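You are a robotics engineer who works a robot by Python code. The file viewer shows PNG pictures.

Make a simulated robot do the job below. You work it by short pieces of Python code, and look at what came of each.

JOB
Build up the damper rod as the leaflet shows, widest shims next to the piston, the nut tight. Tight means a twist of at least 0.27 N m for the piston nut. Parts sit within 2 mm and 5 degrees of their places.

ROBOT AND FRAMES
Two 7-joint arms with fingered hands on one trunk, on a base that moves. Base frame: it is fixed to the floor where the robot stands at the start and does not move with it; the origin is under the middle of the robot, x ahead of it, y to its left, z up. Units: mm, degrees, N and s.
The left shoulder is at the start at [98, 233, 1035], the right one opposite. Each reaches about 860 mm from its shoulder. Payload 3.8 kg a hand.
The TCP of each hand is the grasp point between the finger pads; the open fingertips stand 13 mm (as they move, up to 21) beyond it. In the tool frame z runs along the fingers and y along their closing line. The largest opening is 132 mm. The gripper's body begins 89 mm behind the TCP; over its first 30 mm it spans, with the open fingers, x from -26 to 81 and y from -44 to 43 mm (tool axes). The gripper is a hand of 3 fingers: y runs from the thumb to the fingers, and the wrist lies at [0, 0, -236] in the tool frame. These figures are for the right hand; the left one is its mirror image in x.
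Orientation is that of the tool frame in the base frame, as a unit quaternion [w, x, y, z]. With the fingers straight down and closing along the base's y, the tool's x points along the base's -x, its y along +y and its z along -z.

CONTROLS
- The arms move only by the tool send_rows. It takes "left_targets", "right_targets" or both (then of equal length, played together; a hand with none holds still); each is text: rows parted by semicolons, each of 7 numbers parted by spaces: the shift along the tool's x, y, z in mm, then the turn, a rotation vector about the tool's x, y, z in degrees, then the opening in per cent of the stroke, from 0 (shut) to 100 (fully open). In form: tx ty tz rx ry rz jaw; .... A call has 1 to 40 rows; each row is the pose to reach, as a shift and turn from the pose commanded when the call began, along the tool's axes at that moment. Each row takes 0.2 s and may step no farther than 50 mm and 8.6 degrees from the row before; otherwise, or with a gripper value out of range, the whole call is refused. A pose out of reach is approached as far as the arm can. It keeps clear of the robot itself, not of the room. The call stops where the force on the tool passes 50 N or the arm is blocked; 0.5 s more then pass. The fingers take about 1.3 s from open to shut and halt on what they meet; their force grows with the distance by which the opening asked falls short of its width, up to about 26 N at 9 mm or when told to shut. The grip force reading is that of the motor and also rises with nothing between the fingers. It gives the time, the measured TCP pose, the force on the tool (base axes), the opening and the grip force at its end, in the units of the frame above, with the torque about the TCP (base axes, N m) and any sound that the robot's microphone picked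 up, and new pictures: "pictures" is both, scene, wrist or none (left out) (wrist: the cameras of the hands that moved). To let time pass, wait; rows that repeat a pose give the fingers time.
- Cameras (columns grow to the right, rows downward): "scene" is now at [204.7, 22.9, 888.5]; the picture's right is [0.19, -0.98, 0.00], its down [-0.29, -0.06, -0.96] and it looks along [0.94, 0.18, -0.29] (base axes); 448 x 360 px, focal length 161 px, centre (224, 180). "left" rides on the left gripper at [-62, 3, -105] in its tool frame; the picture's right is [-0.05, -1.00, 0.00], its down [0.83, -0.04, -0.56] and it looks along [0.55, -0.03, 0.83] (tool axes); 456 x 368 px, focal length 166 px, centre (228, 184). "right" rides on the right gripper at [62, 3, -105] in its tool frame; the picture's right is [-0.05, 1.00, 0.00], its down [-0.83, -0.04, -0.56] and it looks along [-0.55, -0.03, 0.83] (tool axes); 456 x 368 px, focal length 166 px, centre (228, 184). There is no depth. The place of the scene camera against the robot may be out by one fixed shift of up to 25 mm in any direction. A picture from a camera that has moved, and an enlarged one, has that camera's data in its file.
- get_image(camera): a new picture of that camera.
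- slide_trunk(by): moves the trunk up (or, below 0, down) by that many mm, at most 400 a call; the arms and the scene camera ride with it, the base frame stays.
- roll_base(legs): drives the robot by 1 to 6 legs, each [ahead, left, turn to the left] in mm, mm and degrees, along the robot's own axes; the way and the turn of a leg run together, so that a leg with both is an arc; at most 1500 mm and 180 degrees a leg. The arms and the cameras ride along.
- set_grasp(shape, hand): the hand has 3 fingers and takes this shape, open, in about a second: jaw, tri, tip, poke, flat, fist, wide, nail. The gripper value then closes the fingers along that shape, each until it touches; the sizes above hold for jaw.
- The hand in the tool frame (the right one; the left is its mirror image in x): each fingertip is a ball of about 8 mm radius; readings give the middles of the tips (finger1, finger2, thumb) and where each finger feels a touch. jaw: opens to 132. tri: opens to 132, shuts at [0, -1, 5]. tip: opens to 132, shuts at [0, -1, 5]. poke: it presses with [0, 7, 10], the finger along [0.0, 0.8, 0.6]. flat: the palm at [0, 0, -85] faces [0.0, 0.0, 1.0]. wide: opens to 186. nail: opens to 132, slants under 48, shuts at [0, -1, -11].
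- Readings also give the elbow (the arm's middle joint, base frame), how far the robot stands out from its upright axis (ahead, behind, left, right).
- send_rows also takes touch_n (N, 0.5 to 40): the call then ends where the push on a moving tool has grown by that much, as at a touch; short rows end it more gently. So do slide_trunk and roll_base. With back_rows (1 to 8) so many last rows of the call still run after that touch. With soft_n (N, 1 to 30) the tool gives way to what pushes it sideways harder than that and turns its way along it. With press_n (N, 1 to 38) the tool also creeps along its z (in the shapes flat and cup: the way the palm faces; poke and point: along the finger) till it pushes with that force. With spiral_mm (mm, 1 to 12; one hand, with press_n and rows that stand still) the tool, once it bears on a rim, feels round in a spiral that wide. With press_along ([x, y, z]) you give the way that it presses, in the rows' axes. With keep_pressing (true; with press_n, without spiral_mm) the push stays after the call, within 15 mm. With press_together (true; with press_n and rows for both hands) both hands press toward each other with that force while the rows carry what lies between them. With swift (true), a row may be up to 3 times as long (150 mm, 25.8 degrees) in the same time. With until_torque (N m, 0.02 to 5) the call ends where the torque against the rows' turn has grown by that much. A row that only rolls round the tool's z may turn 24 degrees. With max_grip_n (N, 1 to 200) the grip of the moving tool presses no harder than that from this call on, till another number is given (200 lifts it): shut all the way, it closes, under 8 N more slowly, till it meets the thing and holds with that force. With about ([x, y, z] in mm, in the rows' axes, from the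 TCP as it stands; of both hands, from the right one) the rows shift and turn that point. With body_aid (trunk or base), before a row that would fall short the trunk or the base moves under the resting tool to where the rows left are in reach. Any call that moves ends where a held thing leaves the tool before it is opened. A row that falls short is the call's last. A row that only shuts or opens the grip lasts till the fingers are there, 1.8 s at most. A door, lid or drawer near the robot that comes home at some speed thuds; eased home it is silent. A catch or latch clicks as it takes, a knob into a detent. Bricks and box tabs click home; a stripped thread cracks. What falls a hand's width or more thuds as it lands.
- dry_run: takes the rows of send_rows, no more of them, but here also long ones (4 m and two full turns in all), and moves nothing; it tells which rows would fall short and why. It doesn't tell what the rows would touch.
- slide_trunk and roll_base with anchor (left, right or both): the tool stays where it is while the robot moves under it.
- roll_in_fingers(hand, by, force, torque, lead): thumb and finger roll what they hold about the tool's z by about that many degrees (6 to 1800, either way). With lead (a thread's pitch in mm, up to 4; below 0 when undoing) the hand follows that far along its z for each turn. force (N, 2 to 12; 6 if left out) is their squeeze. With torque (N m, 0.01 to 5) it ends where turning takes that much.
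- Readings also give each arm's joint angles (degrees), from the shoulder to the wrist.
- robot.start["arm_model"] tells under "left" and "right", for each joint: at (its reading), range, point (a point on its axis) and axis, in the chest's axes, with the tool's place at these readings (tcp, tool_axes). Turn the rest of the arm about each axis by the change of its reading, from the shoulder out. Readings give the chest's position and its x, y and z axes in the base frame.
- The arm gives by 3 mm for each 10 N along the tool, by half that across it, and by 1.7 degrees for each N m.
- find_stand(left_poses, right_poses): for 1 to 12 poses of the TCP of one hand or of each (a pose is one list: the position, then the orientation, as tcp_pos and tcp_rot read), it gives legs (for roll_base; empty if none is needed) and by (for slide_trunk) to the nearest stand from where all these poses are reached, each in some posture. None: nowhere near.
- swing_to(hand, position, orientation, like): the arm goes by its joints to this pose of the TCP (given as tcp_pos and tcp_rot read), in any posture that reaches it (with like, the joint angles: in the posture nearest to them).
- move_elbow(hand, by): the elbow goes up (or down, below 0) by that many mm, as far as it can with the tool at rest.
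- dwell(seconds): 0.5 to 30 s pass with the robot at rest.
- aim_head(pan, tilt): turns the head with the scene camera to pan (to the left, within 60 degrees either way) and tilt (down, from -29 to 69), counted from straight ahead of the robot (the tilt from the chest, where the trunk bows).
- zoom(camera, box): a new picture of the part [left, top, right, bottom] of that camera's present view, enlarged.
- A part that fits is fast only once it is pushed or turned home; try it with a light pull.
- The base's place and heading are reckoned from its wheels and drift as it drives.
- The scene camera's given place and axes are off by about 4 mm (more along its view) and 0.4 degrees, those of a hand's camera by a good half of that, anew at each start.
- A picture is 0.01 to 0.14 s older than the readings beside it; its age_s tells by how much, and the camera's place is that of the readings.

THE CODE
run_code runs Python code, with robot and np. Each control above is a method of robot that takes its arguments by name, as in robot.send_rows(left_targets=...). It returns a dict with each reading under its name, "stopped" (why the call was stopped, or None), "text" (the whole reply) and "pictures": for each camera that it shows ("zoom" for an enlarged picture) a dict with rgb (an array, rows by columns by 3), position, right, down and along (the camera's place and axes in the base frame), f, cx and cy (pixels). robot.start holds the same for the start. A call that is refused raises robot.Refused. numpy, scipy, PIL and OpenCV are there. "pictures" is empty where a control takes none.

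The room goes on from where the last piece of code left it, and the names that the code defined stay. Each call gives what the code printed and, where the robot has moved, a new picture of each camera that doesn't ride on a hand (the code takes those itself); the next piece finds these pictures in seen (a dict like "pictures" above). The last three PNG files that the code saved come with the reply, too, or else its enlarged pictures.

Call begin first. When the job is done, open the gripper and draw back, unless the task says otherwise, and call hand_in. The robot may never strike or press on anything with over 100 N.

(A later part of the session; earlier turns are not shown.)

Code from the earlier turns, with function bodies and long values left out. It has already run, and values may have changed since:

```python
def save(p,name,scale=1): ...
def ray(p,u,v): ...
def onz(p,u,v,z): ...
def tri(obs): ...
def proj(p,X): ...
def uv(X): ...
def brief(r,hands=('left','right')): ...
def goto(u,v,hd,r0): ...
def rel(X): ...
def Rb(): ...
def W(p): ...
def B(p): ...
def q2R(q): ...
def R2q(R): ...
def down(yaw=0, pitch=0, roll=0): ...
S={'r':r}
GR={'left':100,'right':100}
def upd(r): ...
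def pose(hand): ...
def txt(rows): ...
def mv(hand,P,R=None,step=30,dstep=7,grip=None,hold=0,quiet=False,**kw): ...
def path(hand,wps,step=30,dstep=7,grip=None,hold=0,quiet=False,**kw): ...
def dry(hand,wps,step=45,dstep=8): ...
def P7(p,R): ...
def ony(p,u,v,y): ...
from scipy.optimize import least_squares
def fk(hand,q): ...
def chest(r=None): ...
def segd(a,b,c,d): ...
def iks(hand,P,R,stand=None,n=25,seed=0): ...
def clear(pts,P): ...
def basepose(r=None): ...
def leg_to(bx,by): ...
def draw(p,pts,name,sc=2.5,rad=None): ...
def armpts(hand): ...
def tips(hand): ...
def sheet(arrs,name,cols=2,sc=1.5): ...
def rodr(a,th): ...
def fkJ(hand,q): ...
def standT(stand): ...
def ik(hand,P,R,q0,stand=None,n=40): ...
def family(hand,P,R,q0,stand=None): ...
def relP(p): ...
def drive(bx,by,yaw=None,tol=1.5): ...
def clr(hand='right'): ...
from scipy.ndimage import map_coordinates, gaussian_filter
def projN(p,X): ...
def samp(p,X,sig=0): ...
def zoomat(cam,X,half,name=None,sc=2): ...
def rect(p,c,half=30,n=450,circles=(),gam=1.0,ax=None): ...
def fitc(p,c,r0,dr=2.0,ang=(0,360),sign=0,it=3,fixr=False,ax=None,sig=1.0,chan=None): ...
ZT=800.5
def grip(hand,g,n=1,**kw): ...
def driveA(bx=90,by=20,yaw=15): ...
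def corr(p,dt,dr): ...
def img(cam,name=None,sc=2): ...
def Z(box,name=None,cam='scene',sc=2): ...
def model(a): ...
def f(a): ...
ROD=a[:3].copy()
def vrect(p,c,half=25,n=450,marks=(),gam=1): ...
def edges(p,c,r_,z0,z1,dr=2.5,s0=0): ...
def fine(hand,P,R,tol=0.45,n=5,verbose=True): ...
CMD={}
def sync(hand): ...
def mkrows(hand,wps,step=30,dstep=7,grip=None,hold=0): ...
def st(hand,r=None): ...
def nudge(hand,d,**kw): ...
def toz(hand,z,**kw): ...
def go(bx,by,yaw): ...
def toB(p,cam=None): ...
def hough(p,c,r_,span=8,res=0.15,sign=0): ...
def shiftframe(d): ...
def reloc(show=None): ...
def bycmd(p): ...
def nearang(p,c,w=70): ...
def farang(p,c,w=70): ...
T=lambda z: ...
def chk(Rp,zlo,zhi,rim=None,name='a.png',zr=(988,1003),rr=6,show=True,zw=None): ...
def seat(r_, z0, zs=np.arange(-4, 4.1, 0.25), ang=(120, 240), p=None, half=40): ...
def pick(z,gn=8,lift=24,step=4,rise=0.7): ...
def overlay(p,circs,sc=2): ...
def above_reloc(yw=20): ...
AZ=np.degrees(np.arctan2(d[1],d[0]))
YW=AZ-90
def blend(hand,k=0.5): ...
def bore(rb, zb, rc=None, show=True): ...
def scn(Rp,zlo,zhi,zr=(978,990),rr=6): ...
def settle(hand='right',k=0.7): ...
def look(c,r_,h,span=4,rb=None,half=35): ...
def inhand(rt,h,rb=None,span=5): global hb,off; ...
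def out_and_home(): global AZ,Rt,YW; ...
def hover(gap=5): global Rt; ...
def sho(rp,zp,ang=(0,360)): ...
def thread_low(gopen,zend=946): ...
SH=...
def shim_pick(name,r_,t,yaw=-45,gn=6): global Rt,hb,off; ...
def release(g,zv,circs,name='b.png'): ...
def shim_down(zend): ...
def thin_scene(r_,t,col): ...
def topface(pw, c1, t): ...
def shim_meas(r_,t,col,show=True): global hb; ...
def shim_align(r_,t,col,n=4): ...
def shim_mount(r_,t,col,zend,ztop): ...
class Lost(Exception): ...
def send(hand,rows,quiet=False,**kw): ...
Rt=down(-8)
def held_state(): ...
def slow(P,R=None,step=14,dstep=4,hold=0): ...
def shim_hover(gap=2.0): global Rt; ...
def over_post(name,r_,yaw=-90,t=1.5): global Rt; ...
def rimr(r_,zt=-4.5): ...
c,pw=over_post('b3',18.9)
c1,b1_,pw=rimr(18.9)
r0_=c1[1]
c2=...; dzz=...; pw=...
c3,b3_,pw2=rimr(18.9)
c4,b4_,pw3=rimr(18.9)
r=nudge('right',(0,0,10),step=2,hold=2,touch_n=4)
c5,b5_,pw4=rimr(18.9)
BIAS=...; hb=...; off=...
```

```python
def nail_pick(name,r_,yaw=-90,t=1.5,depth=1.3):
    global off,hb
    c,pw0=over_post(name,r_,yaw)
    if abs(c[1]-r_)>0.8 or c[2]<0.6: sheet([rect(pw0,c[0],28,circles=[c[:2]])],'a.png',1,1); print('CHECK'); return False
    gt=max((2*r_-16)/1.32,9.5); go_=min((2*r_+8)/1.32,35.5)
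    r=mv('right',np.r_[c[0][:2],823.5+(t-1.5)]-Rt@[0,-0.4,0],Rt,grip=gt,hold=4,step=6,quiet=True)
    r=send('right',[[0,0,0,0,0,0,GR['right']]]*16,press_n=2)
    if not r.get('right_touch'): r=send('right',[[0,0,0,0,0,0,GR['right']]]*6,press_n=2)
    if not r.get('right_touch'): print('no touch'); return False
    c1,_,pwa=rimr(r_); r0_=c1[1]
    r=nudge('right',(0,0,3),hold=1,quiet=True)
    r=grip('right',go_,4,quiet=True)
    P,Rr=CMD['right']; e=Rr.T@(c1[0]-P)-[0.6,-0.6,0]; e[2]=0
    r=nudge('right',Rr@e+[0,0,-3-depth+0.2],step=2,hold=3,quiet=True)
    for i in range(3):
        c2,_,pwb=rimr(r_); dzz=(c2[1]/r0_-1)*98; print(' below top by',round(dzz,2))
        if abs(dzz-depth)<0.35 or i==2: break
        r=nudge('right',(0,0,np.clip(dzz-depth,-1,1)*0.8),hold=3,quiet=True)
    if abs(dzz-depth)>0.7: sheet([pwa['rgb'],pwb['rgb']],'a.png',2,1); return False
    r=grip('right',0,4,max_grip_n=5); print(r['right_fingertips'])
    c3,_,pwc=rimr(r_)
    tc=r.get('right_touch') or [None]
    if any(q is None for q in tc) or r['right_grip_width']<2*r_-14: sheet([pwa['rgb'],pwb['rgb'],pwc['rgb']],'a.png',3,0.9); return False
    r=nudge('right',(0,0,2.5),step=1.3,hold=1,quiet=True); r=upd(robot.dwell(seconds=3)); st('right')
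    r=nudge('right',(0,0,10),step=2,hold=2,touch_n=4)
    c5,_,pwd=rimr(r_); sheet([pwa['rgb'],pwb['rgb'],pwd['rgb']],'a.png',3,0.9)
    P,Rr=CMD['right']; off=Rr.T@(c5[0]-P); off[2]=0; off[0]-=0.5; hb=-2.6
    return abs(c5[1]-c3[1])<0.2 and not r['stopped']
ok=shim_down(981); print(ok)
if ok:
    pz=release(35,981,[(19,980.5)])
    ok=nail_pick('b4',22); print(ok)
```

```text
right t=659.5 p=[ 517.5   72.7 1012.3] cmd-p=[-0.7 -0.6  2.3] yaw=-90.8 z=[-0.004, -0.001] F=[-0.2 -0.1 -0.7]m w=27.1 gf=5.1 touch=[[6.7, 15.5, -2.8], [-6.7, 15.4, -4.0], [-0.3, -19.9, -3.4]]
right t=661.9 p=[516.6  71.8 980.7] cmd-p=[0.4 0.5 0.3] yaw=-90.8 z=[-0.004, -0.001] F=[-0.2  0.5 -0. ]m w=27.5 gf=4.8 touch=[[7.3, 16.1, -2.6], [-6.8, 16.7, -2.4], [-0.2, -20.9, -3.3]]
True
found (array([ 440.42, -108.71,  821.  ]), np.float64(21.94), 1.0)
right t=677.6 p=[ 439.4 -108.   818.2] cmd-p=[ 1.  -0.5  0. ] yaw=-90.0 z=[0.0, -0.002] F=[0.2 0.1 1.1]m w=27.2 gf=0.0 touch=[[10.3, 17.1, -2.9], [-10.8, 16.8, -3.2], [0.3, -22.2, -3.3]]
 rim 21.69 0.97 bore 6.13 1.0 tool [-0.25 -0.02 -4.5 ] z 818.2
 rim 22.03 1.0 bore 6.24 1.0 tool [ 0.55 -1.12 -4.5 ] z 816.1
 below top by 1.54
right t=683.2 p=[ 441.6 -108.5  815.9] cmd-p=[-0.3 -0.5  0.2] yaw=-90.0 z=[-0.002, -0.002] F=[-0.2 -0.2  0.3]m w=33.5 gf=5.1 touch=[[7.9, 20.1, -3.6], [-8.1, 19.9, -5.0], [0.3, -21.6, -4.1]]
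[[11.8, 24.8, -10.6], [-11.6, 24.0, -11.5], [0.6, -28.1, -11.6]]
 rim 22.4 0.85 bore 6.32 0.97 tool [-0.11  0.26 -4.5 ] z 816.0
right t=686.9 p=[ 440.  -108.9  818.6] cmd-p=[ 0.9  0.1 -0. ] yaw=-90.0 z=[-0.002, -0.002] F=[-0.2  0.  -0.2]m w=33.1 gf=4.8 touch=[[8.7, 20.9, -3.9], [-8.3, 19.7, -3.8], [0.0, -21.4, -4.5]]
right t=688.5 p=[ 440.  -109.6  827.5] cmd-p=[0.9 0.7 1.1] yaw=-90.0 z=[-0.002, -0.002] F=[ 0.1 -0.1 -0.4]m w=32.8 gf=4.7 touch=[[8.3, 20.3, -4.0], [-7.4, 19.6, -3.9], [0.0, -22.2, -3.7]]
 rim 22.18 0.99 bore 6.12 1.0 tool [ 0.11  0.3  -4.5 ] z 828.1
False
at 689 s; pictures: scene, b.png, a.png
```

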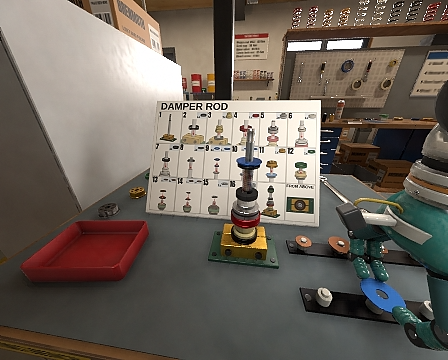

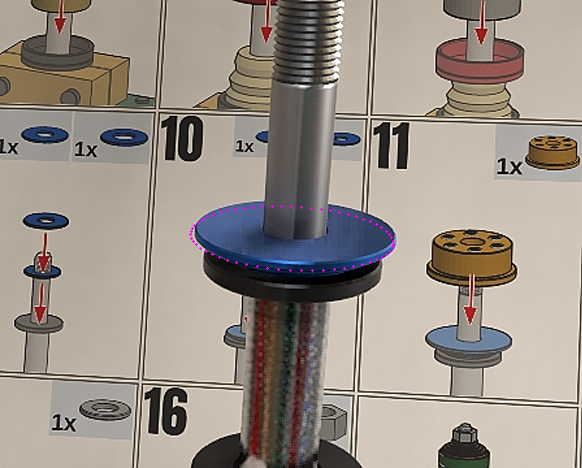

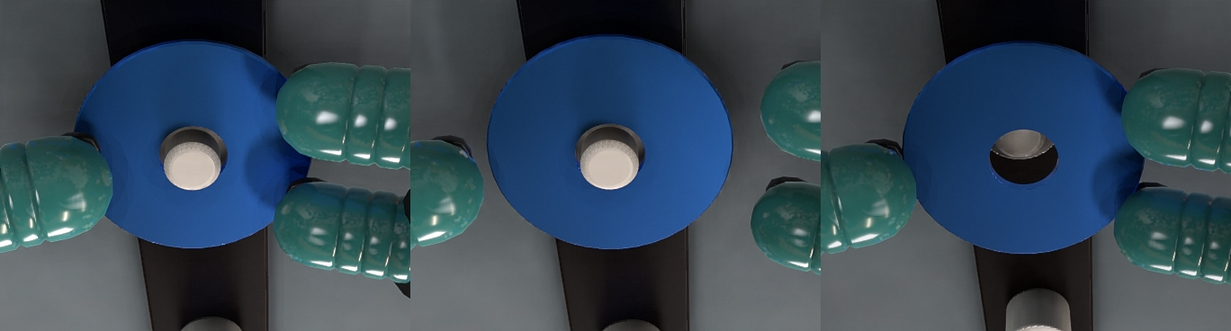

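```python
r=upd(robot.dwell(seconds=4)); st('right'); c6,_,_=rimr(22)
if abs(c6[1]-22.18)<0.12:
    hb=-3.3
    shim_hover(gap=1.5); ok=shim_align(22,1.5,'blue'); print(ok)
```

```text
right t=692.5 p=[ 439.9 -109.6  827.4] cmd-p=[0.6 0.5 0.7] yaw=-90.0 z=[-0.002, -0.002] F=[ 0.  -0.  -0.1]m w=32.8 gf=5.3 touch=[[7.0, 20.5, -3.5], [-8.1, 19.9, -4.2], [0.2, -21.7, -4.3]]
 rim 22.17 1.0 bore 6.12 1.0 tool [ 0.1   0.28 -4.5 ] z 828.1
right t=703.5 p=[ 516.8   74.1 1028. ] cmd-p=[-1.6 -1.3 -0.8] yaw=-90.6 z=[-0.001, 0.004] F=[ 0.1 -0.1 -0.6]m w=32.9 gf=4.4 touch=[[8.1, 19.6, -3.7], [-8.1, 20.3, -4.0], [-0.2, -22.3, -3.4]]
 scene r 21.48 rod -0.52 5.88 scene dy 1.0950000000004043 dz 0.9 | wrist: fore 0.71 dy 0.97 fit 0.88 1.7 gap 4.7
 scene r 21.65 rod -0.55 5.9 scene dy -0.499999999999617 dz 0.1 | wrist: fore 0.18 dy -1.68 fit 0.88 1.7 gap 1.3
 scene r 21.63 rod -0.55 5.9 scene dy 0.42500000000039617 dz 0.5 | wrist: fore 0.26 dy -1.60 fit 0.84 0.6 gap 1.2
cameras disagree
False
at 705 s; pictures: scene, a.png
```

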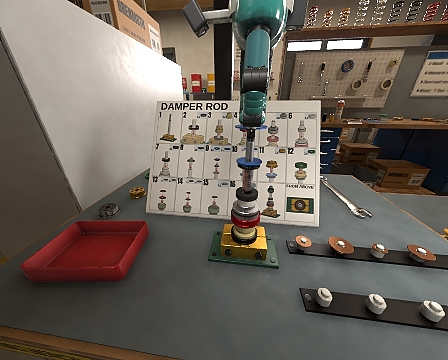

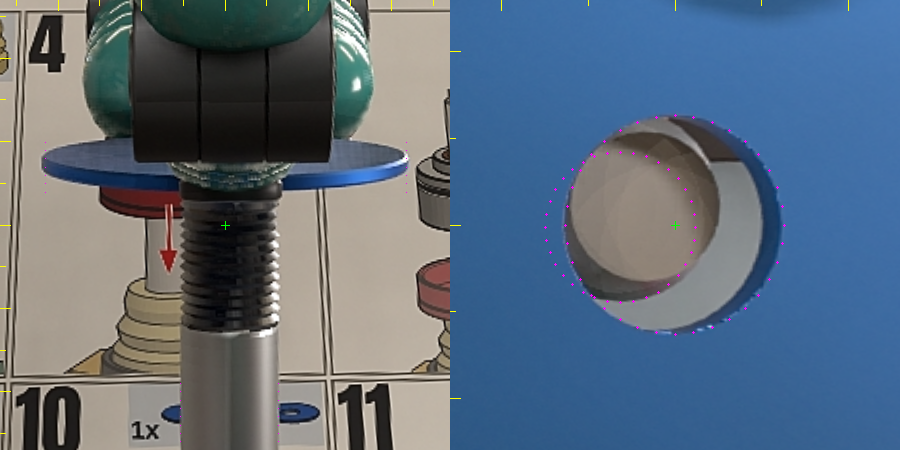

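```python
def topface(pw,c1,t):
    res=0.08; half=13; n=int(2*half/res); g=(np.arange(n)+0.5)*res-half
    c0=np.r_[c1[:2],ROD[2]]
    X=c0+g[:,None,None]*np.array([1.,0,0])+g[None,:,None]*np.array([0,1.,0]); o=pw['position']
    ins=np.ones((n,n),bool)
    for zz in (c1[2],c1[2]-t):
        Y=o+(X-o)*(zz-o[2])/(ROD[2]-o[2]); ins&=np.linalg.norm(Y[...,:2]-c1[:2],axis=2)<5.9
    v=gaussian_filter(np.sqrt(samp(pw,X,0.5)+4),(1.0,1.0,0)); gx,gy=np.gradient(v,axis=(0,1)); best=(-9,None)
    for rr_ in (4.35,4.47,4.6):
        sc=np.zeros((n,n))
        for th in np.radians(np.arange(0,360,4)):
            e=np.linalg.norm(gx*np.cos(th)+gy*np.sin(th),axis=2)-np.linalg.norm(-gx*np.sin(th)+gy*np.cos(th),axis=2); e=np.clip(e,-0.15,0.2)*ins
            sc+=np.roll(e,(-int(round(rr_*np.cos(th)/res)),-int(round(rr_*np.sin(th)/res))),(0,1))
        sc[(np.abs(g)[:,None]>4)|(np.abs(g)[None,:]>4)]=-9
        i,j=np.unravel_index(sc.argmax(),sc.shape)
        if sc[i,j]>best[0]: best=(sc[i,j],X[i,j])
    return best[1],round(float(best[0]),1)
_=shim_meas(22,1.5,'blue',show=False)
r=nudge('right',(0.9,-0.35,0),hold=2,quiet=True)
ok=shim_align(22,1.5,'blue'); print(ok)
```

```text
scene r 21.63 rod -0.55 5.9 scene dy 0.42500000000039617 dz 0.5 | wrist: fore -0.96 dy -0.01 fit 0.84 14.4 gap 1.2
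 scene r 21.50 rod -0.6 5.9 scene dy -0.09999999999961207 dz 0.4 | wrist: fore 0.56 dy -0.39 fit 0.85 12.6 gap 1.4
 scene r 21.45 rod -0.52 5.88 scene dy -0.2799999999996152 dz 0.4 | wrist: fore 0.72 dy -0.47 fit 0.84 11.7 gap 1.5
 scene r 21.55 rod -0.52 5.88 scene dy 0.5200000000003997 dz 0.5 | wrist: fore -0.40 dy -0.01 fit 0.85 14.9 gap 1.3
 scene r 21.55 rod -0.52 5.88 scene dy 0.4200000000003947 dz 0.5 | wrist: fore -0.32 dy -0.16 fit 0.86 15.1 gap 1.1
True
at 708 s; pictures: scene, a.png
```

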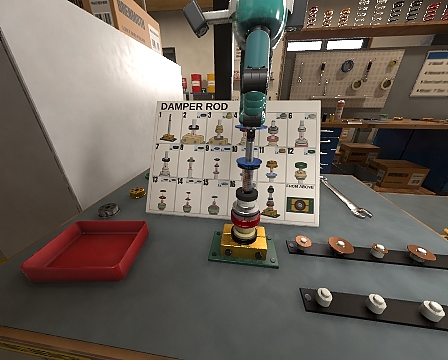

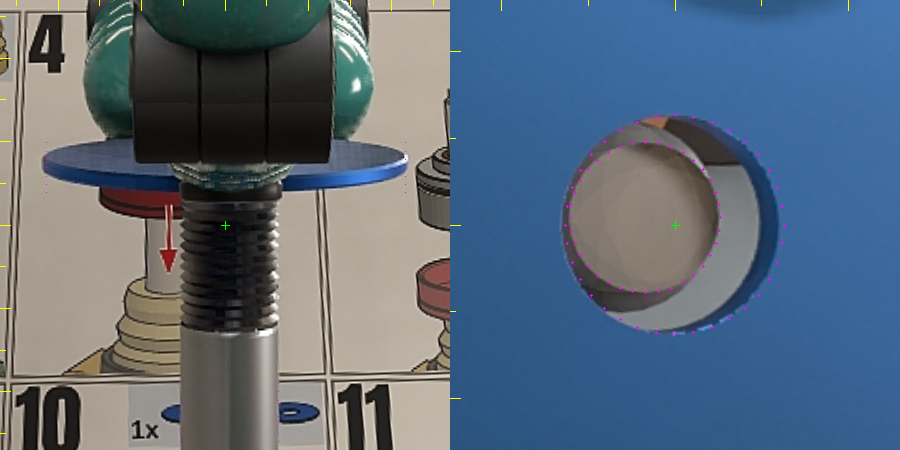

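```python
ok=shim_down(981.5); print(ok)
if ok:
    pz=release(36,982,[(22,982)])
    r=mv('right',(500,0,1150),down(-40),quiet=True)
    r=upd(robot.set_grasp(shape='jaw',hand='right')); GR['right']=100
    r=mv('right',(470,-200,1160),down(10),quiet=True)
    r=go(110,260,50)
    r=upd(robot.aim_head(pan=-35,tilt=25))
    r=mv('right',(670,420,1130),down(45),grip=50,quiet=True); clr()
    r=mv('right',(683,422,880),down(45),hold=2); clr(); settle()
    pw=bycmd(zoomat('right',(683,422,812),42)); ps=zoomat('scene',(683,422,812),40)
    ct=fitc(pw,hough(pw,(683,422,820),6.4,12),6.4,0.8); print(ct)
    sheet([pw['rgb'],rect(pw,ct[0],32,circles=[ct[:2]]),ps['rgb']],'a.png',3,1)
```

```text
right t=709.9 p=[ 515.2   71.3 1014.3] cmd-p=[ 0.6  1.2 -0.6] yaw=-90.6 z=[-0.001, 0.004] F=[0.6 0.  0.2]m w=32.9 gf=5.1 touch=[[8.7, 19.8, -3.7], [-8.2, 20.1, -3.5], [-0.5, -22.3, -3.7]]
right t=712.3 p=[514.1  71.7 981.4] cmd-p=[1.4 0.4 0.1] yaw=-90.6 z=[-0.001, 0.004] F=[ 0.2 -0.9 -0.1]m w=32.9 gf=5.1 touch=[[8.1, 20.3, -3.8], [-7.8, 19.9, -3.8], [-0.7, -22.2, -3.6]]
True
base [118.19 255.26  49.4 ] None [-483.0, -1.0]
 elbow [ 618.  129. 1304.] clear fore 263 upper 263 hand 145 trunk [-483.0, -1.0]
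right t=733.1 p=[683.4 419.4 884.1] cmd-p=[-0.4  2.6 -4.1] yaw=44.7 z=[0.006, 0.007] F=[-0.1  0.1 -0.1]m w=65.7 gf=0.1 touch=None
 elbow [ 634.  134. 1204.] clear fore 104 upper 172 hand 124 trunk [-483.0, -1.0]
(array([689.43, 411.1 , 820.  ]), np.float64(6.99), 0.4)
at 734 s; pictures: scene, b.png, a.png
```

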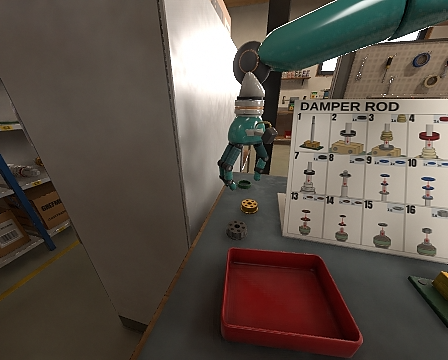

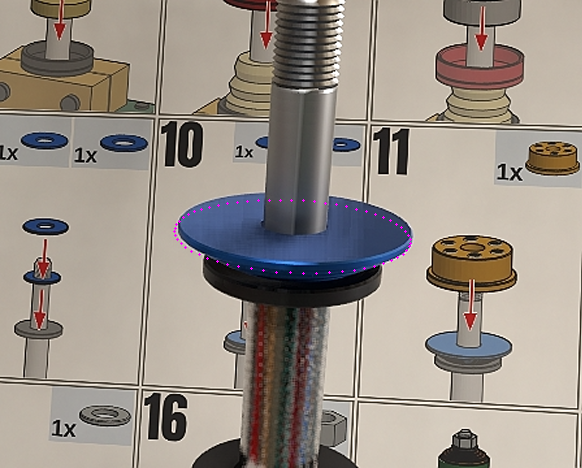

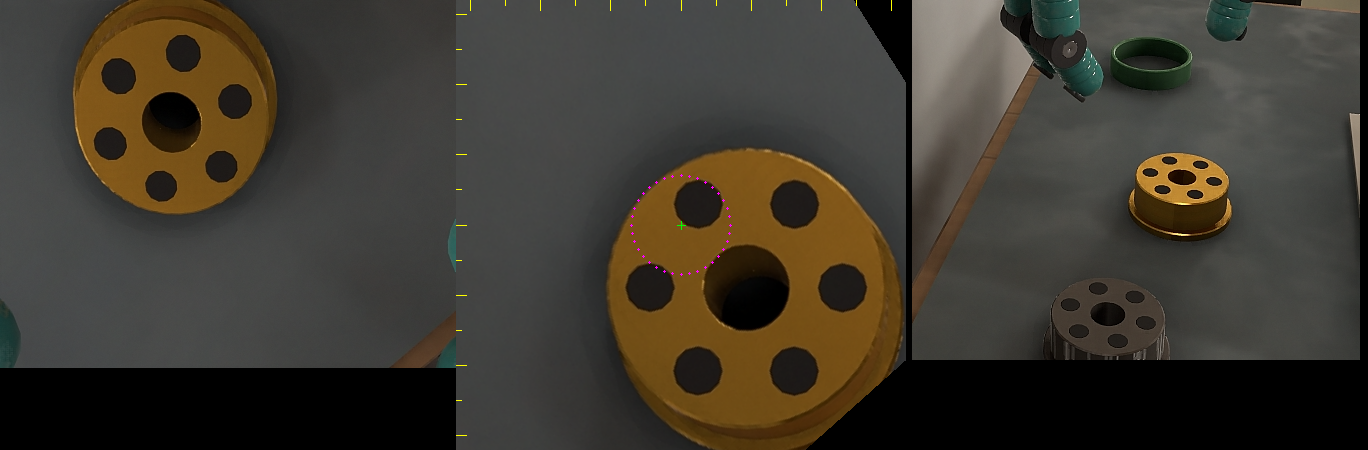

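```python
r=upd(robot.move_elbow(hand='right',by=50)); settle(); clr()
Rt=down(45)
r=mv('right',(680.6,402,852),Rt,hold=2,quiet=True); settle(); clr()
ch,cb,pw=look((680.6,402),6.3,18,span=4,rb=22.5)
co=fitc(pw,ch[0],20,1,ang=farang(pw,ch[0],80)); print('body',co)
r=mv('right',np.r_[cb[0][:2],835]-Rt@[0,2,0],Rt,quiet=True)
zg=pick(817,gn=8)
hb=zg-ZT
inhand(6.3,18,22.5)
```

```text
elbow [ 628.  155. 1252.] clear fore 116 upper 213 hand 124 trunk [-483.0, -1.0]
 elbow [ 630.  146. 1239.] clear fore 95 upper 201 hand 113 trunk [-483.0, -1.0]
top (array([680.02, 402.5 , 818.5 ]), np.float64(6.15), 1.0)
bottom (array([679.75, 402.19, 800.5 ]), np.float64(22.29), 0.92)
body (array([679.76, 402.22, 818.5 ]), np.float64(20.35), 1.0)
right t=738.8 p=[680.6 402.3 816.5] cmd-p=[ 0.6 -1.5  0.5] yaw=45.2 z=[-0.002, -0.001] F=[-0.3  0.   0.3] w=65.7 gf=0.0 touch=None
 elbow [ 631.  158. 1219.] clear fore 79 upper 185 hand 112 trunk [-483.0, -1.0]
right t=740.9 p=[680.9 402.2 816.5] cmd-p=[ 0.1 -0.8  0.3] yaw=45.2 z=[-0.002, -0.001] F=[-0.   0.2 -0.1]m w=34.7 gf=8.1 touch=[[8.5, 20.2, 5.1], [-8.3, 19.9, 4.9], [1.1, -18.9, 3.7]]
[[12.2, 26.0, 5.1], [-11.7, 24.8, 5.1], [0.2, -26.0, 4.8]]
right t=742.0 p=[679.6 400.9 840.7] cmd-p=[ 1.3  0.8 -0. ] yaw=45.2 z=[-0.002, -0.001] F=[ 0.2  0.3 -0.7] w=34.2 gf=8.0 touch=[[8.9, 20.0, 4.7], [-8.5, 20.2, 4.8], [0.3, -19.2, 3.9]]
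top (array([679.12, 402.49, 842.39]), np.float64(6.18), 1.0) [ 0.1   1.69 -1.7 ]
bottom (array([679.26, 402.24, 824.39]), np.float64(22.32), 0.88) [ 0.16  1.41 16.3 ]
at 742 s; pictures: scene, a.png
```

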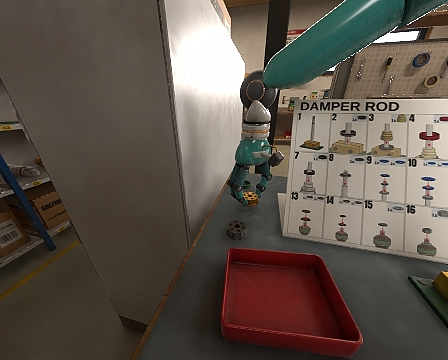

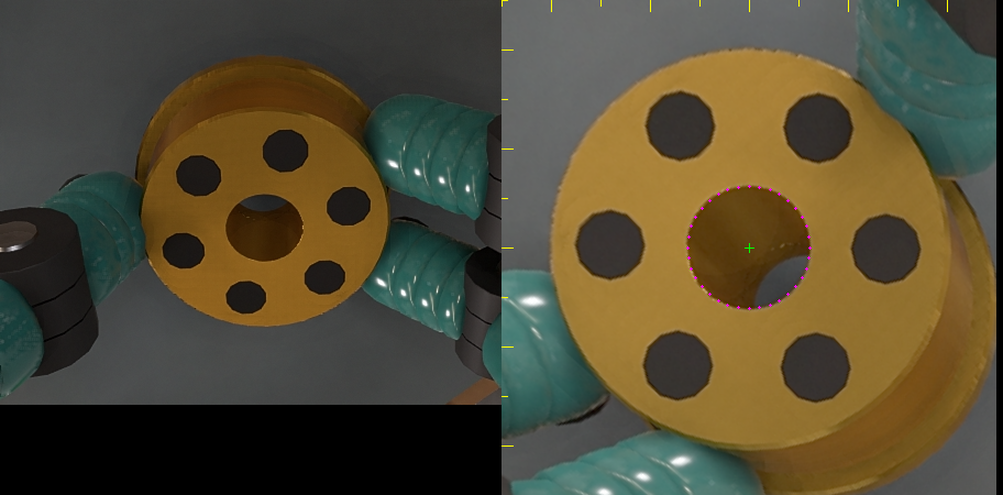

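```python
r=mv('right',(670,405,1000),quiet=True); r=mv('right',(650,410,1155),quiet=True)
r=mv('right',(590,300,1160),down(45),quiet=True); clr()
def home():
    global AZ,YW,Rt
    r=go(52,28,15.7)
    r=upd(robot.aim_head(pan=-8,tilt=25))
    a1=above_reloc()
    pz=img('scene'); d=ROD-pz['position']; AZ=np.degrees(np.arctan2(d[1],d[0])); YW=AZ-90; Rt=down(YW)
home()
def hover(gap=4):
    global Rt
    Rt=down(YW)
    r=mv('right',T(1075)+BIAS,Rt,hold=2,quiet=True); settle(); settle()
    r=mv('right',T(1027+hb+gap)+BIAS,Rt,step=10,hold=2,touch_n=3)
def sho2(rp,zp,rs,zs,ang=(0,360),span=4):
    # rs, zs: a circle of the stack that is concentric with the rod
    P,Rr=CMD['right']; pw=bycmd(zoomat('right',P-[0,0,28],42))
    ch=fitc(pw,hough(pw,P+Rr@[off[0],off[1],zp],rp,2),rp,0.6,ang=ang)
    e=edges(pw,np.r_[ROD[:2],0]+0,6,*zs,dr=3) if rs==0 else None
    if e is not None: dx=e[0]-(ch[0]-ROD)@e[2]; dx*=np.sign(e[2]@Rr[:,1]); print('rod',e[:2]); cs=(np.r_[ROD[:2],np.mean(zs)]+e[0]*e[2],6)
    else:
        cs=fitc(pw,hough(pw,np.r_[ROD[:2],zs],rs,span),rs,0.8,ang=nearang(pw,ROD,75),fixr=True); dx=(cs[0]-ch[0])@Rr[:,1]; print('stack',cs)
    print('part',ch,Rr.T@(ch[0]-P),'move along y',round(dx,2))
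    return dx*Rr[:,1],rect(pw,np.r_[ROD[:2],cs[0][2]],28,circles=[cs[:2]]),rect(pw,ch[0],24,circles=[ch[:2]],gam=0.7)
hover()
d1,a1=scn(20.3,hb-5,hb-12,zr=(992,1004)); d2,a2,a3=sho2(6.2,hb-18,21.9,983.2)
sheet([a1,a2,a3],'a.png',3,1)
```

```text
elbow [ 580.   10. 1344.] clear fore 316 upper 316 hand 174 trunk [-483.0, -1.0]
base [48.76 28.12 16.4 ] None [-484.0, -2.0]
rod tip (array([ 515.8 ,   77.59, 1027.02]), np.float64(4.49), 0.96) shift [1.6  4.03 0.  ]
scene rod (np.float64(-0.4), np.float64(5.95))
right t=764.6 p=[ 511.3   72.9 1042.8] cmd-p=[ 2.5 -0.6  4.5] yaw=-92.3 z=[0.006, 0.001] F=[-0.2 -0.3 -0.6]m w=34.1 gf=8.2 touch=[[8.9, 20.3, 4.8], [-7.7, 20.6, 4.9], [-0.3, -19.4, 3.8]]
scene: rod 0.05 5.9 part -0.37 20.53 -> dy -0.42
stack (array([515.19,  72.38, 983.2 ]), 21.9, 0.98)
part (array([ 514.34,   72.27, 1047.2 ]), np.float64(6.19), 0.99) [-0.24  1.53 -1.7 ] move along y 0.77
at 765 s; pictures: scene, a.png
```

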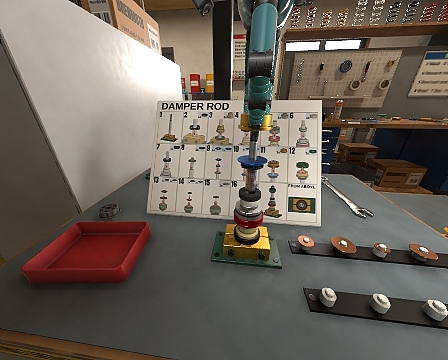

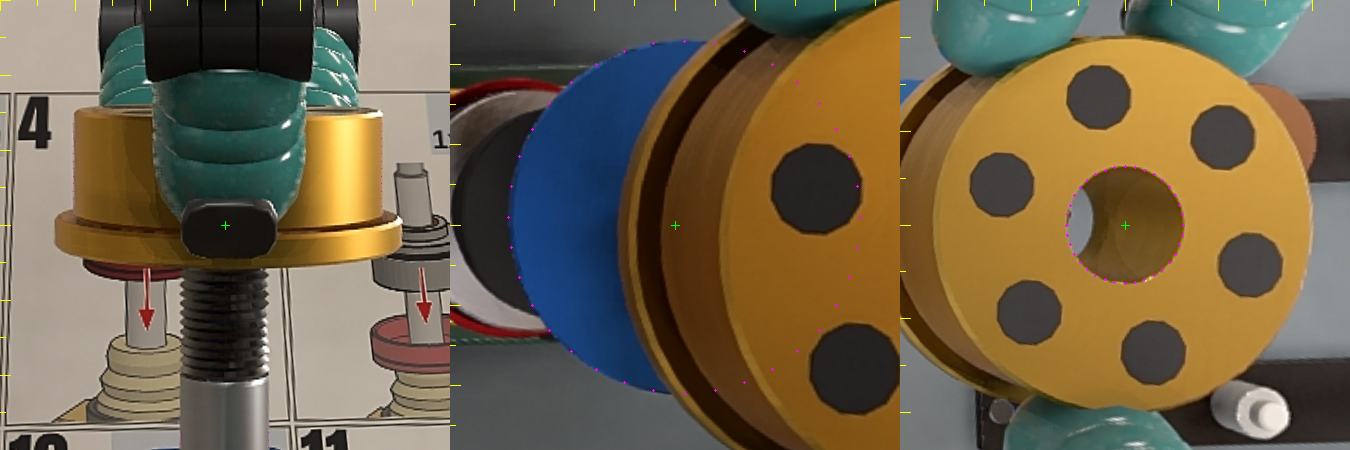

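```python
settle(k=0.8)
r=nudge('right',(d1+d2)*0.85+[0,0,1],hold=2,quiet=True)
d1,a1=scn(20.3,hb-5,hb-12,zr=(992,1004)); d2,a2,a3=sho2(6.2,hb-18,21.9,983.2)
if np.linalg.norm(d1+d2)>0.45: r=nudge('right',(d1+d2)*0.6,hold=2,quiet=True)
r=toz('right',1027+hb-20,step=1.5,touch_n=3.5,hold=2)
if not r['stopped']: r=toz('right',983.2+hb+2.5,step=2.5,touch_n=4,hold=2)
pz=zoomat('scene',np.r_[ROD[:2],1000],36,'b.png',1.4)
```

```text
scene: rod -1.22 7.28 part -0.55 22.0 -> dy 0.67
stack (array([513.8 ,  71.85, 983.2 ]), 21.9, 0.98)
part (array([ 513.89,   72.81, 1046.08]), np.float64(6.16), 1.0) [-0.25  1.54 -1.7 ] move along y -0.28
right t=769.9 p=[ 513.2   71.8 1022.8] cmd-p=[-0.7  0.5  0.5] yaw=-92.3 z=[0.006, 0.001] F=[-0.5  0.2 -0.4]m w=34.1 gf=8.1 touch=[[8.6, 19.9, 4.3], [-8.2, 19.8, 4.5], [1.8, -20.2, 4.5]]
right t=772.3 p=[ 512.9   73.  1003. ] cmd-p=[-0.2 -0.9 -1. ] yaw=-92.3 z=[0.006, 0.001] F=[ 0.   0.1 -0.8]m w=34.1 gf=7.9 touch=[[8.4, 19.4, 4.5], [-8.5, 20.0, 5.1], [1.6, -20.3, 4.6]]
at 772 s; pictures: scene, b.png
```

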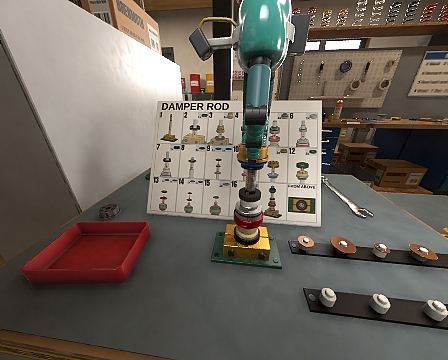

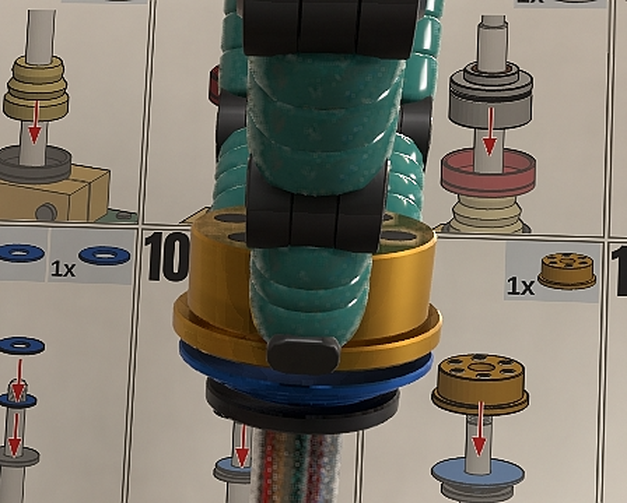

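```python
r=nudge('right',(0,0,-1.5),step=1,hold=1,quiet=True)
pz=release(42,995,[(20.3,1001.3),(22.5,983.3)])
r=mv('right',(500,0,1150),down(-40),quiet=True)
r=mv('right',(470,-200,1160),down(10),quiet=True)
r=go(175,270,62)
r=upd(robot.aim_head(pan=-45,tilt=20))
r=mv('right',(822,420,1140),down(60),grip=47,quiet=True); clr()
r=toz('right',1000,quiet=True); clr()
r=toz('right',885,hold=2); clr(); settle()
pw=bycmd(zoomat('right',(822,420,808),48))
ch=fitc(pw,hough(pw,(822,420,812),22.5,14),22.5,1,ang=farang(pw,(822,420,812),90)); print(ch)
sheet([pw['rgb'],rect(pw,ch[0],30,circles=[ch[:2]])],'a.png',2,1.1)
```

```text
base [162.23 268.03  61.3 ] stopped in leg 1: the robot was blocked (the scanner: something stands in the base's way); the commanded pose is now the measured one [-484.0, -2.0]
 elbow [ 676.  161. 1328.] clear fore 264 upper 262 hand 149 trunk [-484.0, -2.0]
 elbow [ 688.  151. 1292.] clear fore 193 upper 226 hand 128 trunk [-484.0, -2.0]
right t=797.3 p=[822.8 418.3 891.3] cmd-p=[-0.8  1.7 -6.3] yaw=59.7 z=[0.003, 0.012] F=[-0.1  0.1 -0. ]m w=62.0 gf=0.0 touch=None
  ! stops so far: 1
 elbow [ 697.  176. 1255.] clear fore 110 upper 188 hand 129 trunk [-484.0, -2.0]
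(array([814.03, 430.34, 812.  ]), np.float64(22.88), 1.0)
at 798 s; pictures: scene, b.png, a.png
```

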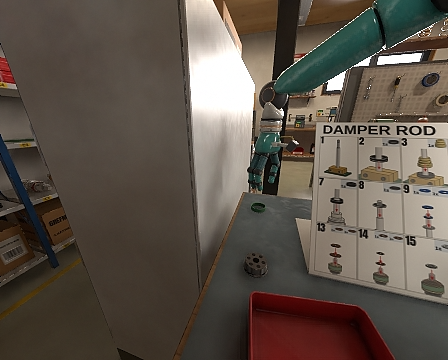

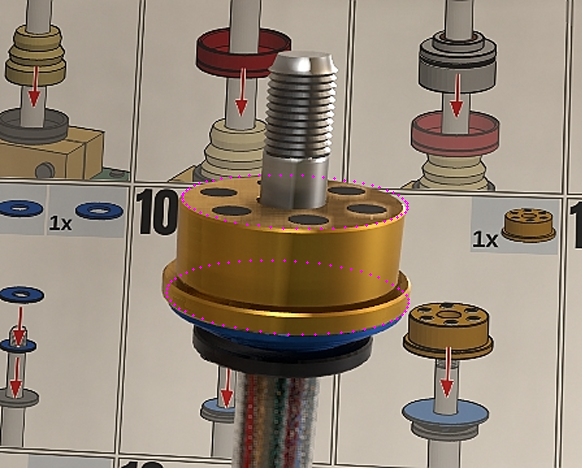

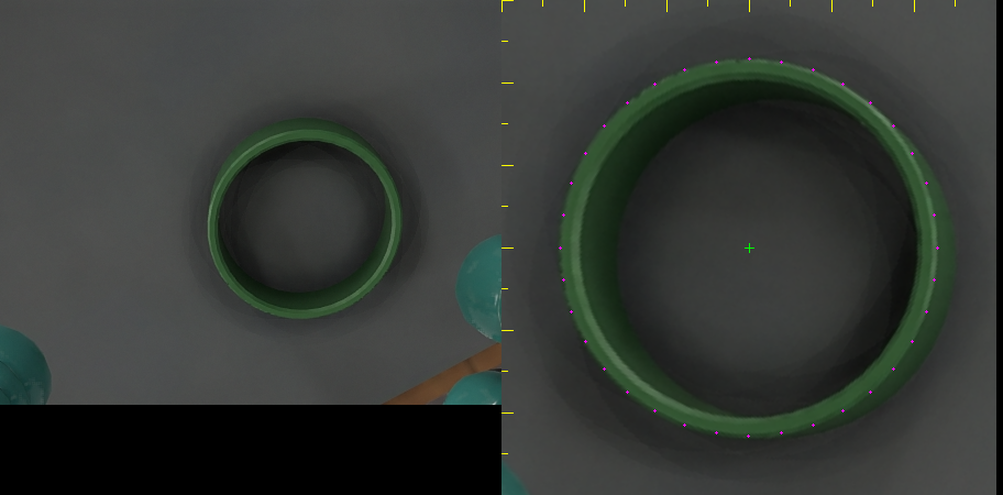

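```python
r=upd(robot.move_elbow(hand='right',by=50)); settle(); clr()
Rt=down(60)
r=mv('right',(814,430,850),Rt,hold=2,quiet=True); settle(); clr()
ch,cb,pw=look((814,430),20.6,12,span=4,rb=23)
r=mv('right',np.r_[cb[0][:2],832]-Rt@[0,1.5,0],Rt,hold=2,quiet=True); c_=clr()
if c_>72:
    r=toz('right',815.5,step=4,hold=3,touch_n=4); clr()
    if not r['stopped']:
        r=grip('right',0,3,max_grip_n=7); print(r['right_fingertips']); zg=pose('right')[0][2]
        r=nudge('right',(0,0,24),step=8,hold=2)
        hb=zg-ZT
        inhand(20.6,12,23)
```

```text
elbow [ 681.  221. 1305.] clear fore 124 upper 240 hand 129 trunk [-484.0, -2.0]
 elbow [ 687.  235. 1276.] clear fore 100 upper 211 hand 133 trunk [-484.0, -2.0]
top (array([815.05, 431.81, 812.5 ]), np.float64(20.7), 1.0)
bottom (array([815.32, 432.3 , 800.5 ]), np.float64(23.4), 1.0)
 elbow [ 690.  240. 1259.] clear fore 90 upper 194 hand 137 trunk [-484.0, -2.0]
right t=804.5 p=[815.  430.1 815.8] cmd-p=[ 1.1  1.4 -0.3] yaw=60.2 z=[0.004, -0.0] F=[-0.   0.  -0.2]m w=62.0 gf=0.1 touch=None
  ! stops so far: 1
 elbow [ 695.  231. 1240.] clear fore 76 upper 174 hand 137 trunk [-484.0, -2.0]
right t=806.3 p=[815.  430.  815.8] cmd-p=[ 0.6  0.9 -0.2] yaw=60.2 z=[0.004, -0.0] F=[-0.1  0.  -0. ]m w=40.0 gf=6.9 touch=[[8.6, 23.2, 5.1], [-8.7, 23.1, 5.7], [-0.2, -21.7, 4.7]]
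  ! stops so far: 1
[[12.0, 29.2, 4.7], [-12.4, 28.3, 5.3], [0.2, -28.2, 3.9]]
right t=807.5 p=[814.5 430.4 840.7] cmd-p=[ 0.8  0.2 -1. ] yaw=60.2 z=[0.004, -0.0] F=[-0.1 -0.4  0.3]m w=39.8 gf=6.9 touch=[[8.9, 22.5, 4.9], [-9.4, 22.4, 5.2], [0.6, -22.2, 3.2]]
  ! stops so far: 1
top (array([813.26, 431.3 , 836.8 ]), np.float64(20.58), 0.9) [0.21 1.95 3.3 ]
bottom (array([813.65, 431.88, 824.8 ]), np.float64(23.22), 1.0) [-0.47  1.93 15.3 ]
at 808 s; pictures: scene, a.png
```

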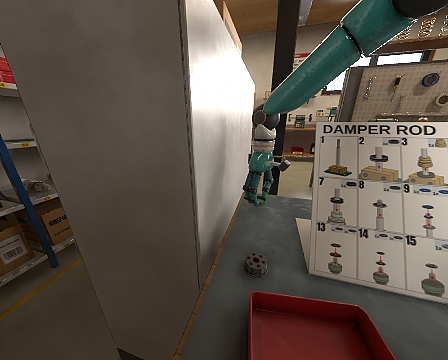

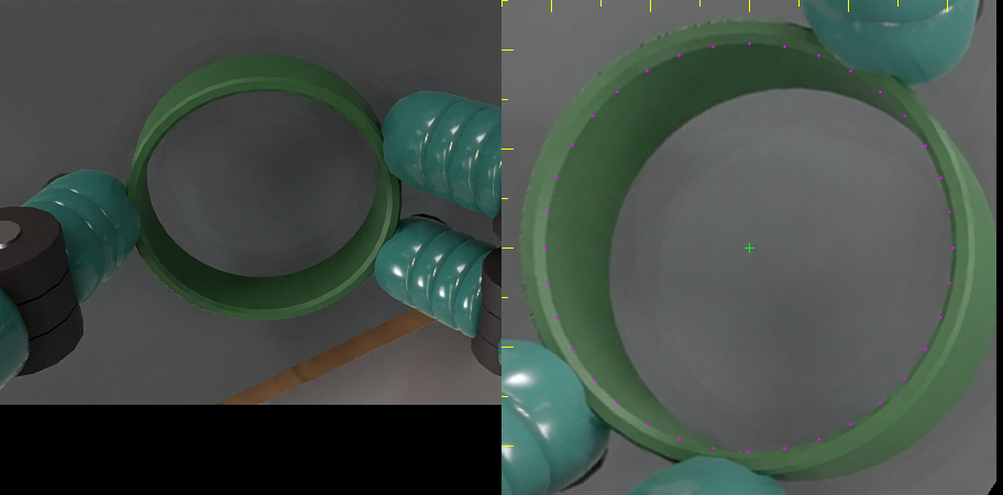

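```python
def st(hand,r=None):
    r=r or S['r']; p=B(r[hand+'_tcp_pos']); R=Rb().T@q2R(r[hand+'_tcp_rot'])
    yaw=np.degrees(np.arctan2(-R[0,1],R[1,1])); mf=r.get(hand+'_mean force')
    print(f"{hand} t={r['time']} p={np.round(p,1)} cmd-p={np.round(CMD[hand][0]-p,1)} yaw={yaw:.1f} z={np.round(R[:2,2],3).tolist()} F={np.round(Rb().T@np.array(r[hand+'_force'] if mf is None else mf),1)}{'m' if mf else ''} w={r[hand+'_grip_width']} gf={r[hand+'_finger_force']} touch={r.get(hand+'_touch')}")
    known=('time','left_','right_','trunk travel','robot x','stands out','chest ','head pan','left joints allow','right joints allow','stops so far: 1')
    for l in r['text'].split('\n'):
        if not l.startswith(known): print('  !',l)
r=toz('right',1000,quiet=True); r=toz('right',1155,quiet=True)
r=mv('right',(620,330,1160),down(55),quiet=True); clr()
home()
off=np.array([-0.3,1.95,0])
Rt=down(YW)
r=mv('right',T(1075)+BIAS,Rt,hold=2,quiet=True); settle(); settle()
r=mv('right',T(1040)+BIAS,Rt,step=10,hold=2,touch_n=3,quiet=True); settle()
r=toz('right',1001.3+hb+4,step=4,hold=2,touch_n=3); settle()
def band_meas():
    P,Rr=CMD['right']
    pz=zoomat('scene',np.r_[ROD[:2],1003],36)
    e0=edges(pz,ROD,20.4,991,997,dr=1.5); e1=edges(pz,ROD,23.3,P[2]-hb+3,P[2]-hb+9,dr=2.0); dy=e1[0]-e0[0]
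    a1=vrect(pz,np.r_[ROD[:2],1003],30,marks=[(e0[0]+sg*e0[1],991,997) for sg in(1,-1)]+[(e1[0]+sg*e1[1],P[2]-hb,P[2]-hb+12) for sg in (1,-1)])[0]
    pw=bycmd(zoomat('right',P-[0,0,12],33))
    cb=fitc(pw,hough(pw,P+Rr@[off[0],off[1],hb-12],20.6,1.5),20.6,0.6,ang=nearang(pw,P,75))
    cbo=fitc(pw,cb[0]-[0,0,12],23.2,0.8,ang=nearang(pw,P,60))
    # the six ports of the piston give its centre
    v=samp(pw,np.r_[ROD[:2],1001.3]+np.stack(np.meshgrid(np.arange(-22,22,0.1),np.arange(-22,22,0.1),[0.],indexing='ij'),-1)[:,:,0])
    from scipy.ndimage import label,center_of_mass,binary_opening
    m=binary_opening((np.abs(v[...,0]-v[...,2])<22)&(np.abs(v[...,0]-v[...,1])<12)&(v.sum(2)<230),np.ones((7,7))); L,n=label(m); pts=[]
    for i in range(1,n+1):
        A_=(L==i).sum()*0.01
        if 33<A_<41: pts.append(np.array(center_of_mass(L==i))*0.1-22+ROD[:2])
    pts=np.array(pts); cp=None
    if len(pts)>=2:
        s_=least_squares(lambda a:np.linalg.norm(pts-a,axis=1)-13.95,ROD[:2]); cp=s_.x
    print('scene piston',e0[:2],'band',e1[:2],'dy',round(dy,2)); print('band',cb,cbo,'ports',len(pts),cp, None if cp is None else cp-cbo[0][:2])
    a2=rect(pw,np.r_[ROD[:2],1001.3],30,circles=[] if cp is None else [(np.r_[cp,1001.3],13.95),(np.r_[cp,1001.3],20.3)],gam=0.8)
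    sheet([a1,a2],'a.png',2,1.2)
    return -dy*e0[2],(None if cp is None else ((cp-cbo[0][:2])@Rr[:2,1])*Rr[:,1])
d1,d2=band_meas()
```

```text
elbow [ 655.   50. 1315.] clear fore 256 upper 256 hand 155 trunk [-484.0, -2.0]
base [49.02 22.28 15.  ] None [-483.0, -2.0]
rod tip (array([ 512.9 ,   75.93, 1027.02]), np.float64(4.45), 0.97) shift [-1.3   2.37  0.  ]
scene rod (np.float64(-3.0), np.float64(6.0))
right t=835.1 p=[ 513.4   71.6 1021.8] cmd-p=[-0.2  1.1 -1.2] yaw=-90.8 z=[0.006, 0.001] F=[-0.3 -0.3  0.3]m w=40.6 gf=6.8 touch=[[9.4, 22.1, 4.8], [-9.0, 21.5, 4.8], [-0.4, -22.8, 4.6]]
scene piston (np.float64(0.93), np.float64(20.43)) band (np.float64(0.18), np.float64(23.23)) dy -0.75
band (array([ 514.46,   71.41, 1018.43]), np.float64(20.59), 0.9) (array([ 514.45,   70.65, 1006.43]), np.float64(23.45), 0.95) ports 1 None None
at 836 s; pictures: scene, a.png
```

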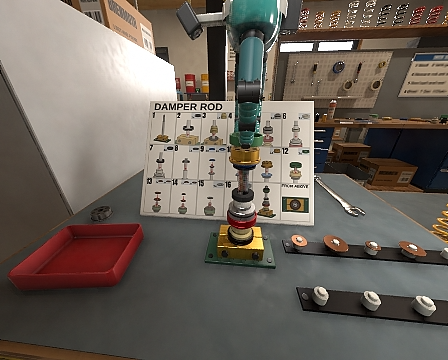

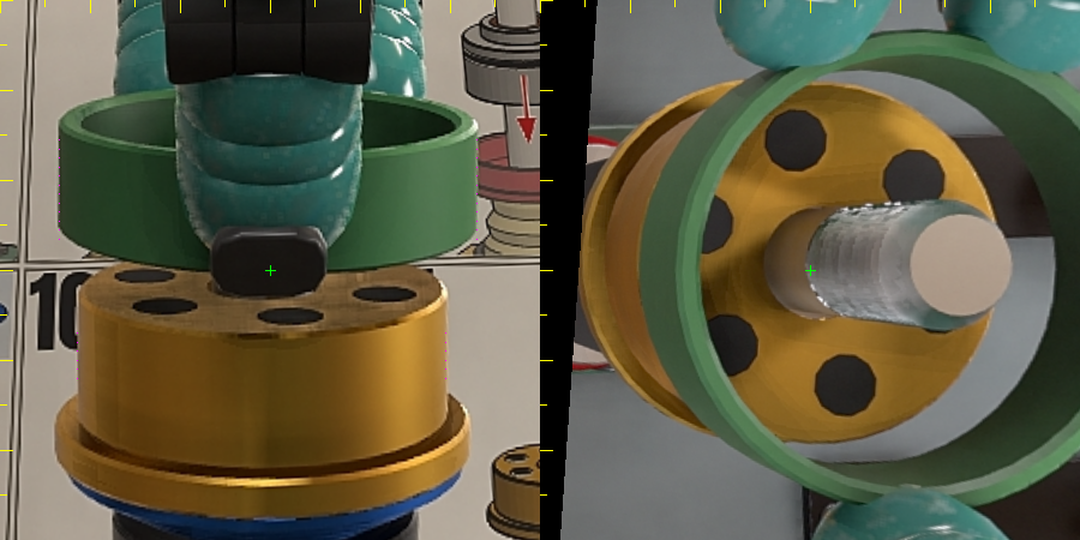

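```python
def band_meas():
    P,Rr=CMD['right']
    pz=zoomat('scene',np.r_[ROD[:2],1003],36)
    e0=edges(pz,ROD,20.4,990,995,dr=1.8); e1=edges(pz,ROD,23.3,P[2]-hb+3,P[2]-hb+9,dr=2.0); dy=e1[0]-e0[0]
    a1=vrect(pz,np.r_[ROD[:2],1003],30,marks=[(e0[0]+sg*e0[1],990,995) for sg in(1,-1)]+[(e1[0]+sg*e1[1],P[2]-hb,P[2]-hb+12) for sg in (1,-1)])[0]
    pw=bycmd(zoomat('right',P-[0,0,8],33))
    cb=fitc(pw,hough(pw,P+Rr@[off[0],off[1],hb-12],20.6,1.5),20.6,0.6,ang=nearang(pw,P,75))
    cr=fitc(pw,hough(pw,ROD,4.47,4),4.47,0.4)
    cp=fitc(pw,np.r_[cr[0][:2],1001.3],20.3,0.9,ang=[(a+nearang(pw,P,0)[0],b+nearang(pw,P,0)[0]) for a,b in((75,150),(210,285))])
    print('scene piston',e0[:2],'band',e1[:2],'dy',round(dy,2)); print('band',cb,'rod',cr,'piston',cp)
    a2=rect(pw,np.r_[ROD[:2],1001.3],30,circles=[cp[:2]],gam=0.8)
    sheet([a1,a2],'a.png',2,1.2)
    return -dy*e0[2],((cr[0]-cb[0])@Rr[:,1])*Rr[:,1]
r=nudge('right',(0.55,0.9,-3.3),hold=2,touch_n=3)
d1,d2=band_meas(); print(d1,d2)
```

```text
right t=836.5 p=[ 513.5   72.3 1018.9] cmd-p=[ 0.4  0.4 -0.5] yaw=-90.8 z=[0.006, 0.001] F=[ 0.6  0.2 -0. ]m w=40.6 gf=6.7 touch=[[8.9, 21.7, 5.1], [-9.5, 21.9, 4.8], [0.6, -22.8, 3.9]]
scene piston (np.float64(0.78), np.float64(20.43)) band (np.float64(0.93), np.float64(23.23)) dy 0.15
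band (array([ 514.84,   72.18, 1015.32]), np.float64(20.56), 0.9) rod (array([ 515.83,   71.83, 1027.02]), np.float64(4.53), 0.83) piston (array([ 515.53,   72.44, 1001.3 ]), np.float64(20.23), 0.84)
[-0.   -0.15 -0.  ] [ 1.04 -0.01  0.  ]
at 836 s; pictures: scene, a.png
```

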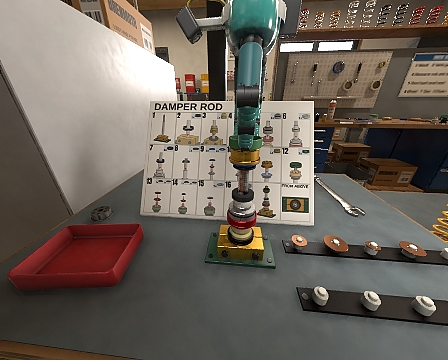

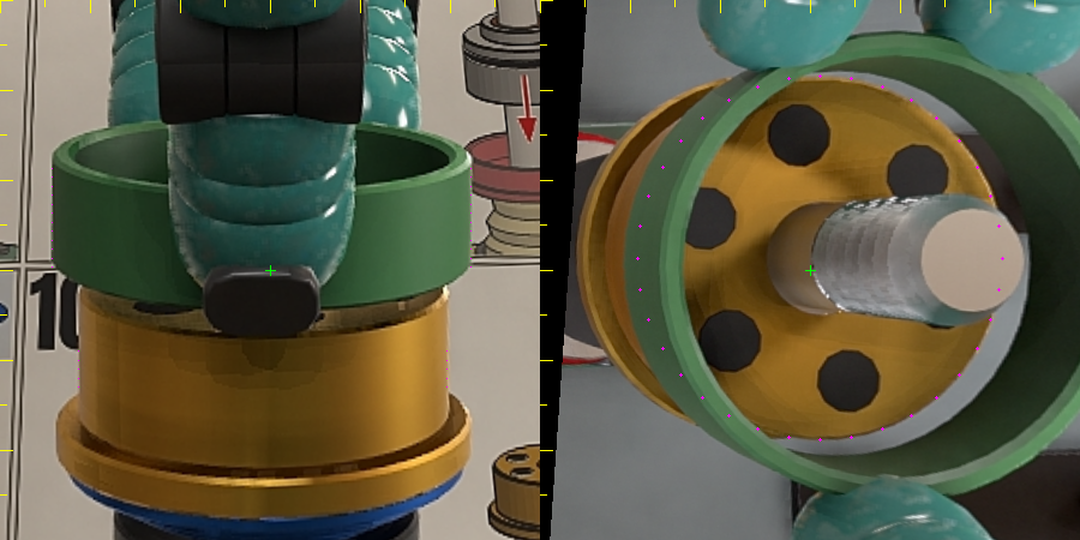

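```python
r=nudge('right',(0.7,-0.1,-1.5),hold=2,touch_n=3,quiet=True)
d1,d2=band_meas(); print(d1,d2)
r=toz('right',1008,step=1,touch_n=3.5,hold=2)
if not r['stopped']: r=toz('right',1002,step=1,touch_n=3.5,hold=2)
pz=zoomat('scene',np.r_[ROD[:2],998],33,'b.png',1.4)
```

```text
scene piston (np.float64(0.9), np.float64(20.45)) band (np.float64(0.8), np.float64(23.1)) dy -0.1
band (array([ 515.49,   72.63, 1013.86]), np.float64(20.63), 0.96) rod (array([ 515.34,   72.79, 1027.02]), np.float64(4.54), 0.89) piston (array([ 514.93,   72.94, 1001.3 ]), np.float64(19.88), 0.98)
[0.  0.1 0. ] [-0.09  0.   -0.  ]
right t=839.9 p=[ 513.5   73.  1007. ] cmd-p=[0.9 0.1 1. ] yaw=-90.8 z=[0.006, 0.003] F=[-0.3  0.  -0.1]m w=40.6 gf=6.6 touch=[[9.5, 22.2, 5.2], [-8.0, 22.0, 5.5], [0.5, -22.8, 4.6]]
right t=841.6 p=[ 513.2   73.4 1002.5] cmd-p=[ 0.9 -0.3 -0.5] yaw=-90.8 z=[0.006, 0.001] F=[-0.1  0.  -0.3]m w=40.6 gf=7.5 touch=[[8.7, 22.4, 4.8], [-9.0, 21.2, 5.0], [-0.4, -22.7, 4.1]]
at 842 s; pictures: scene, a.png, b.png
```

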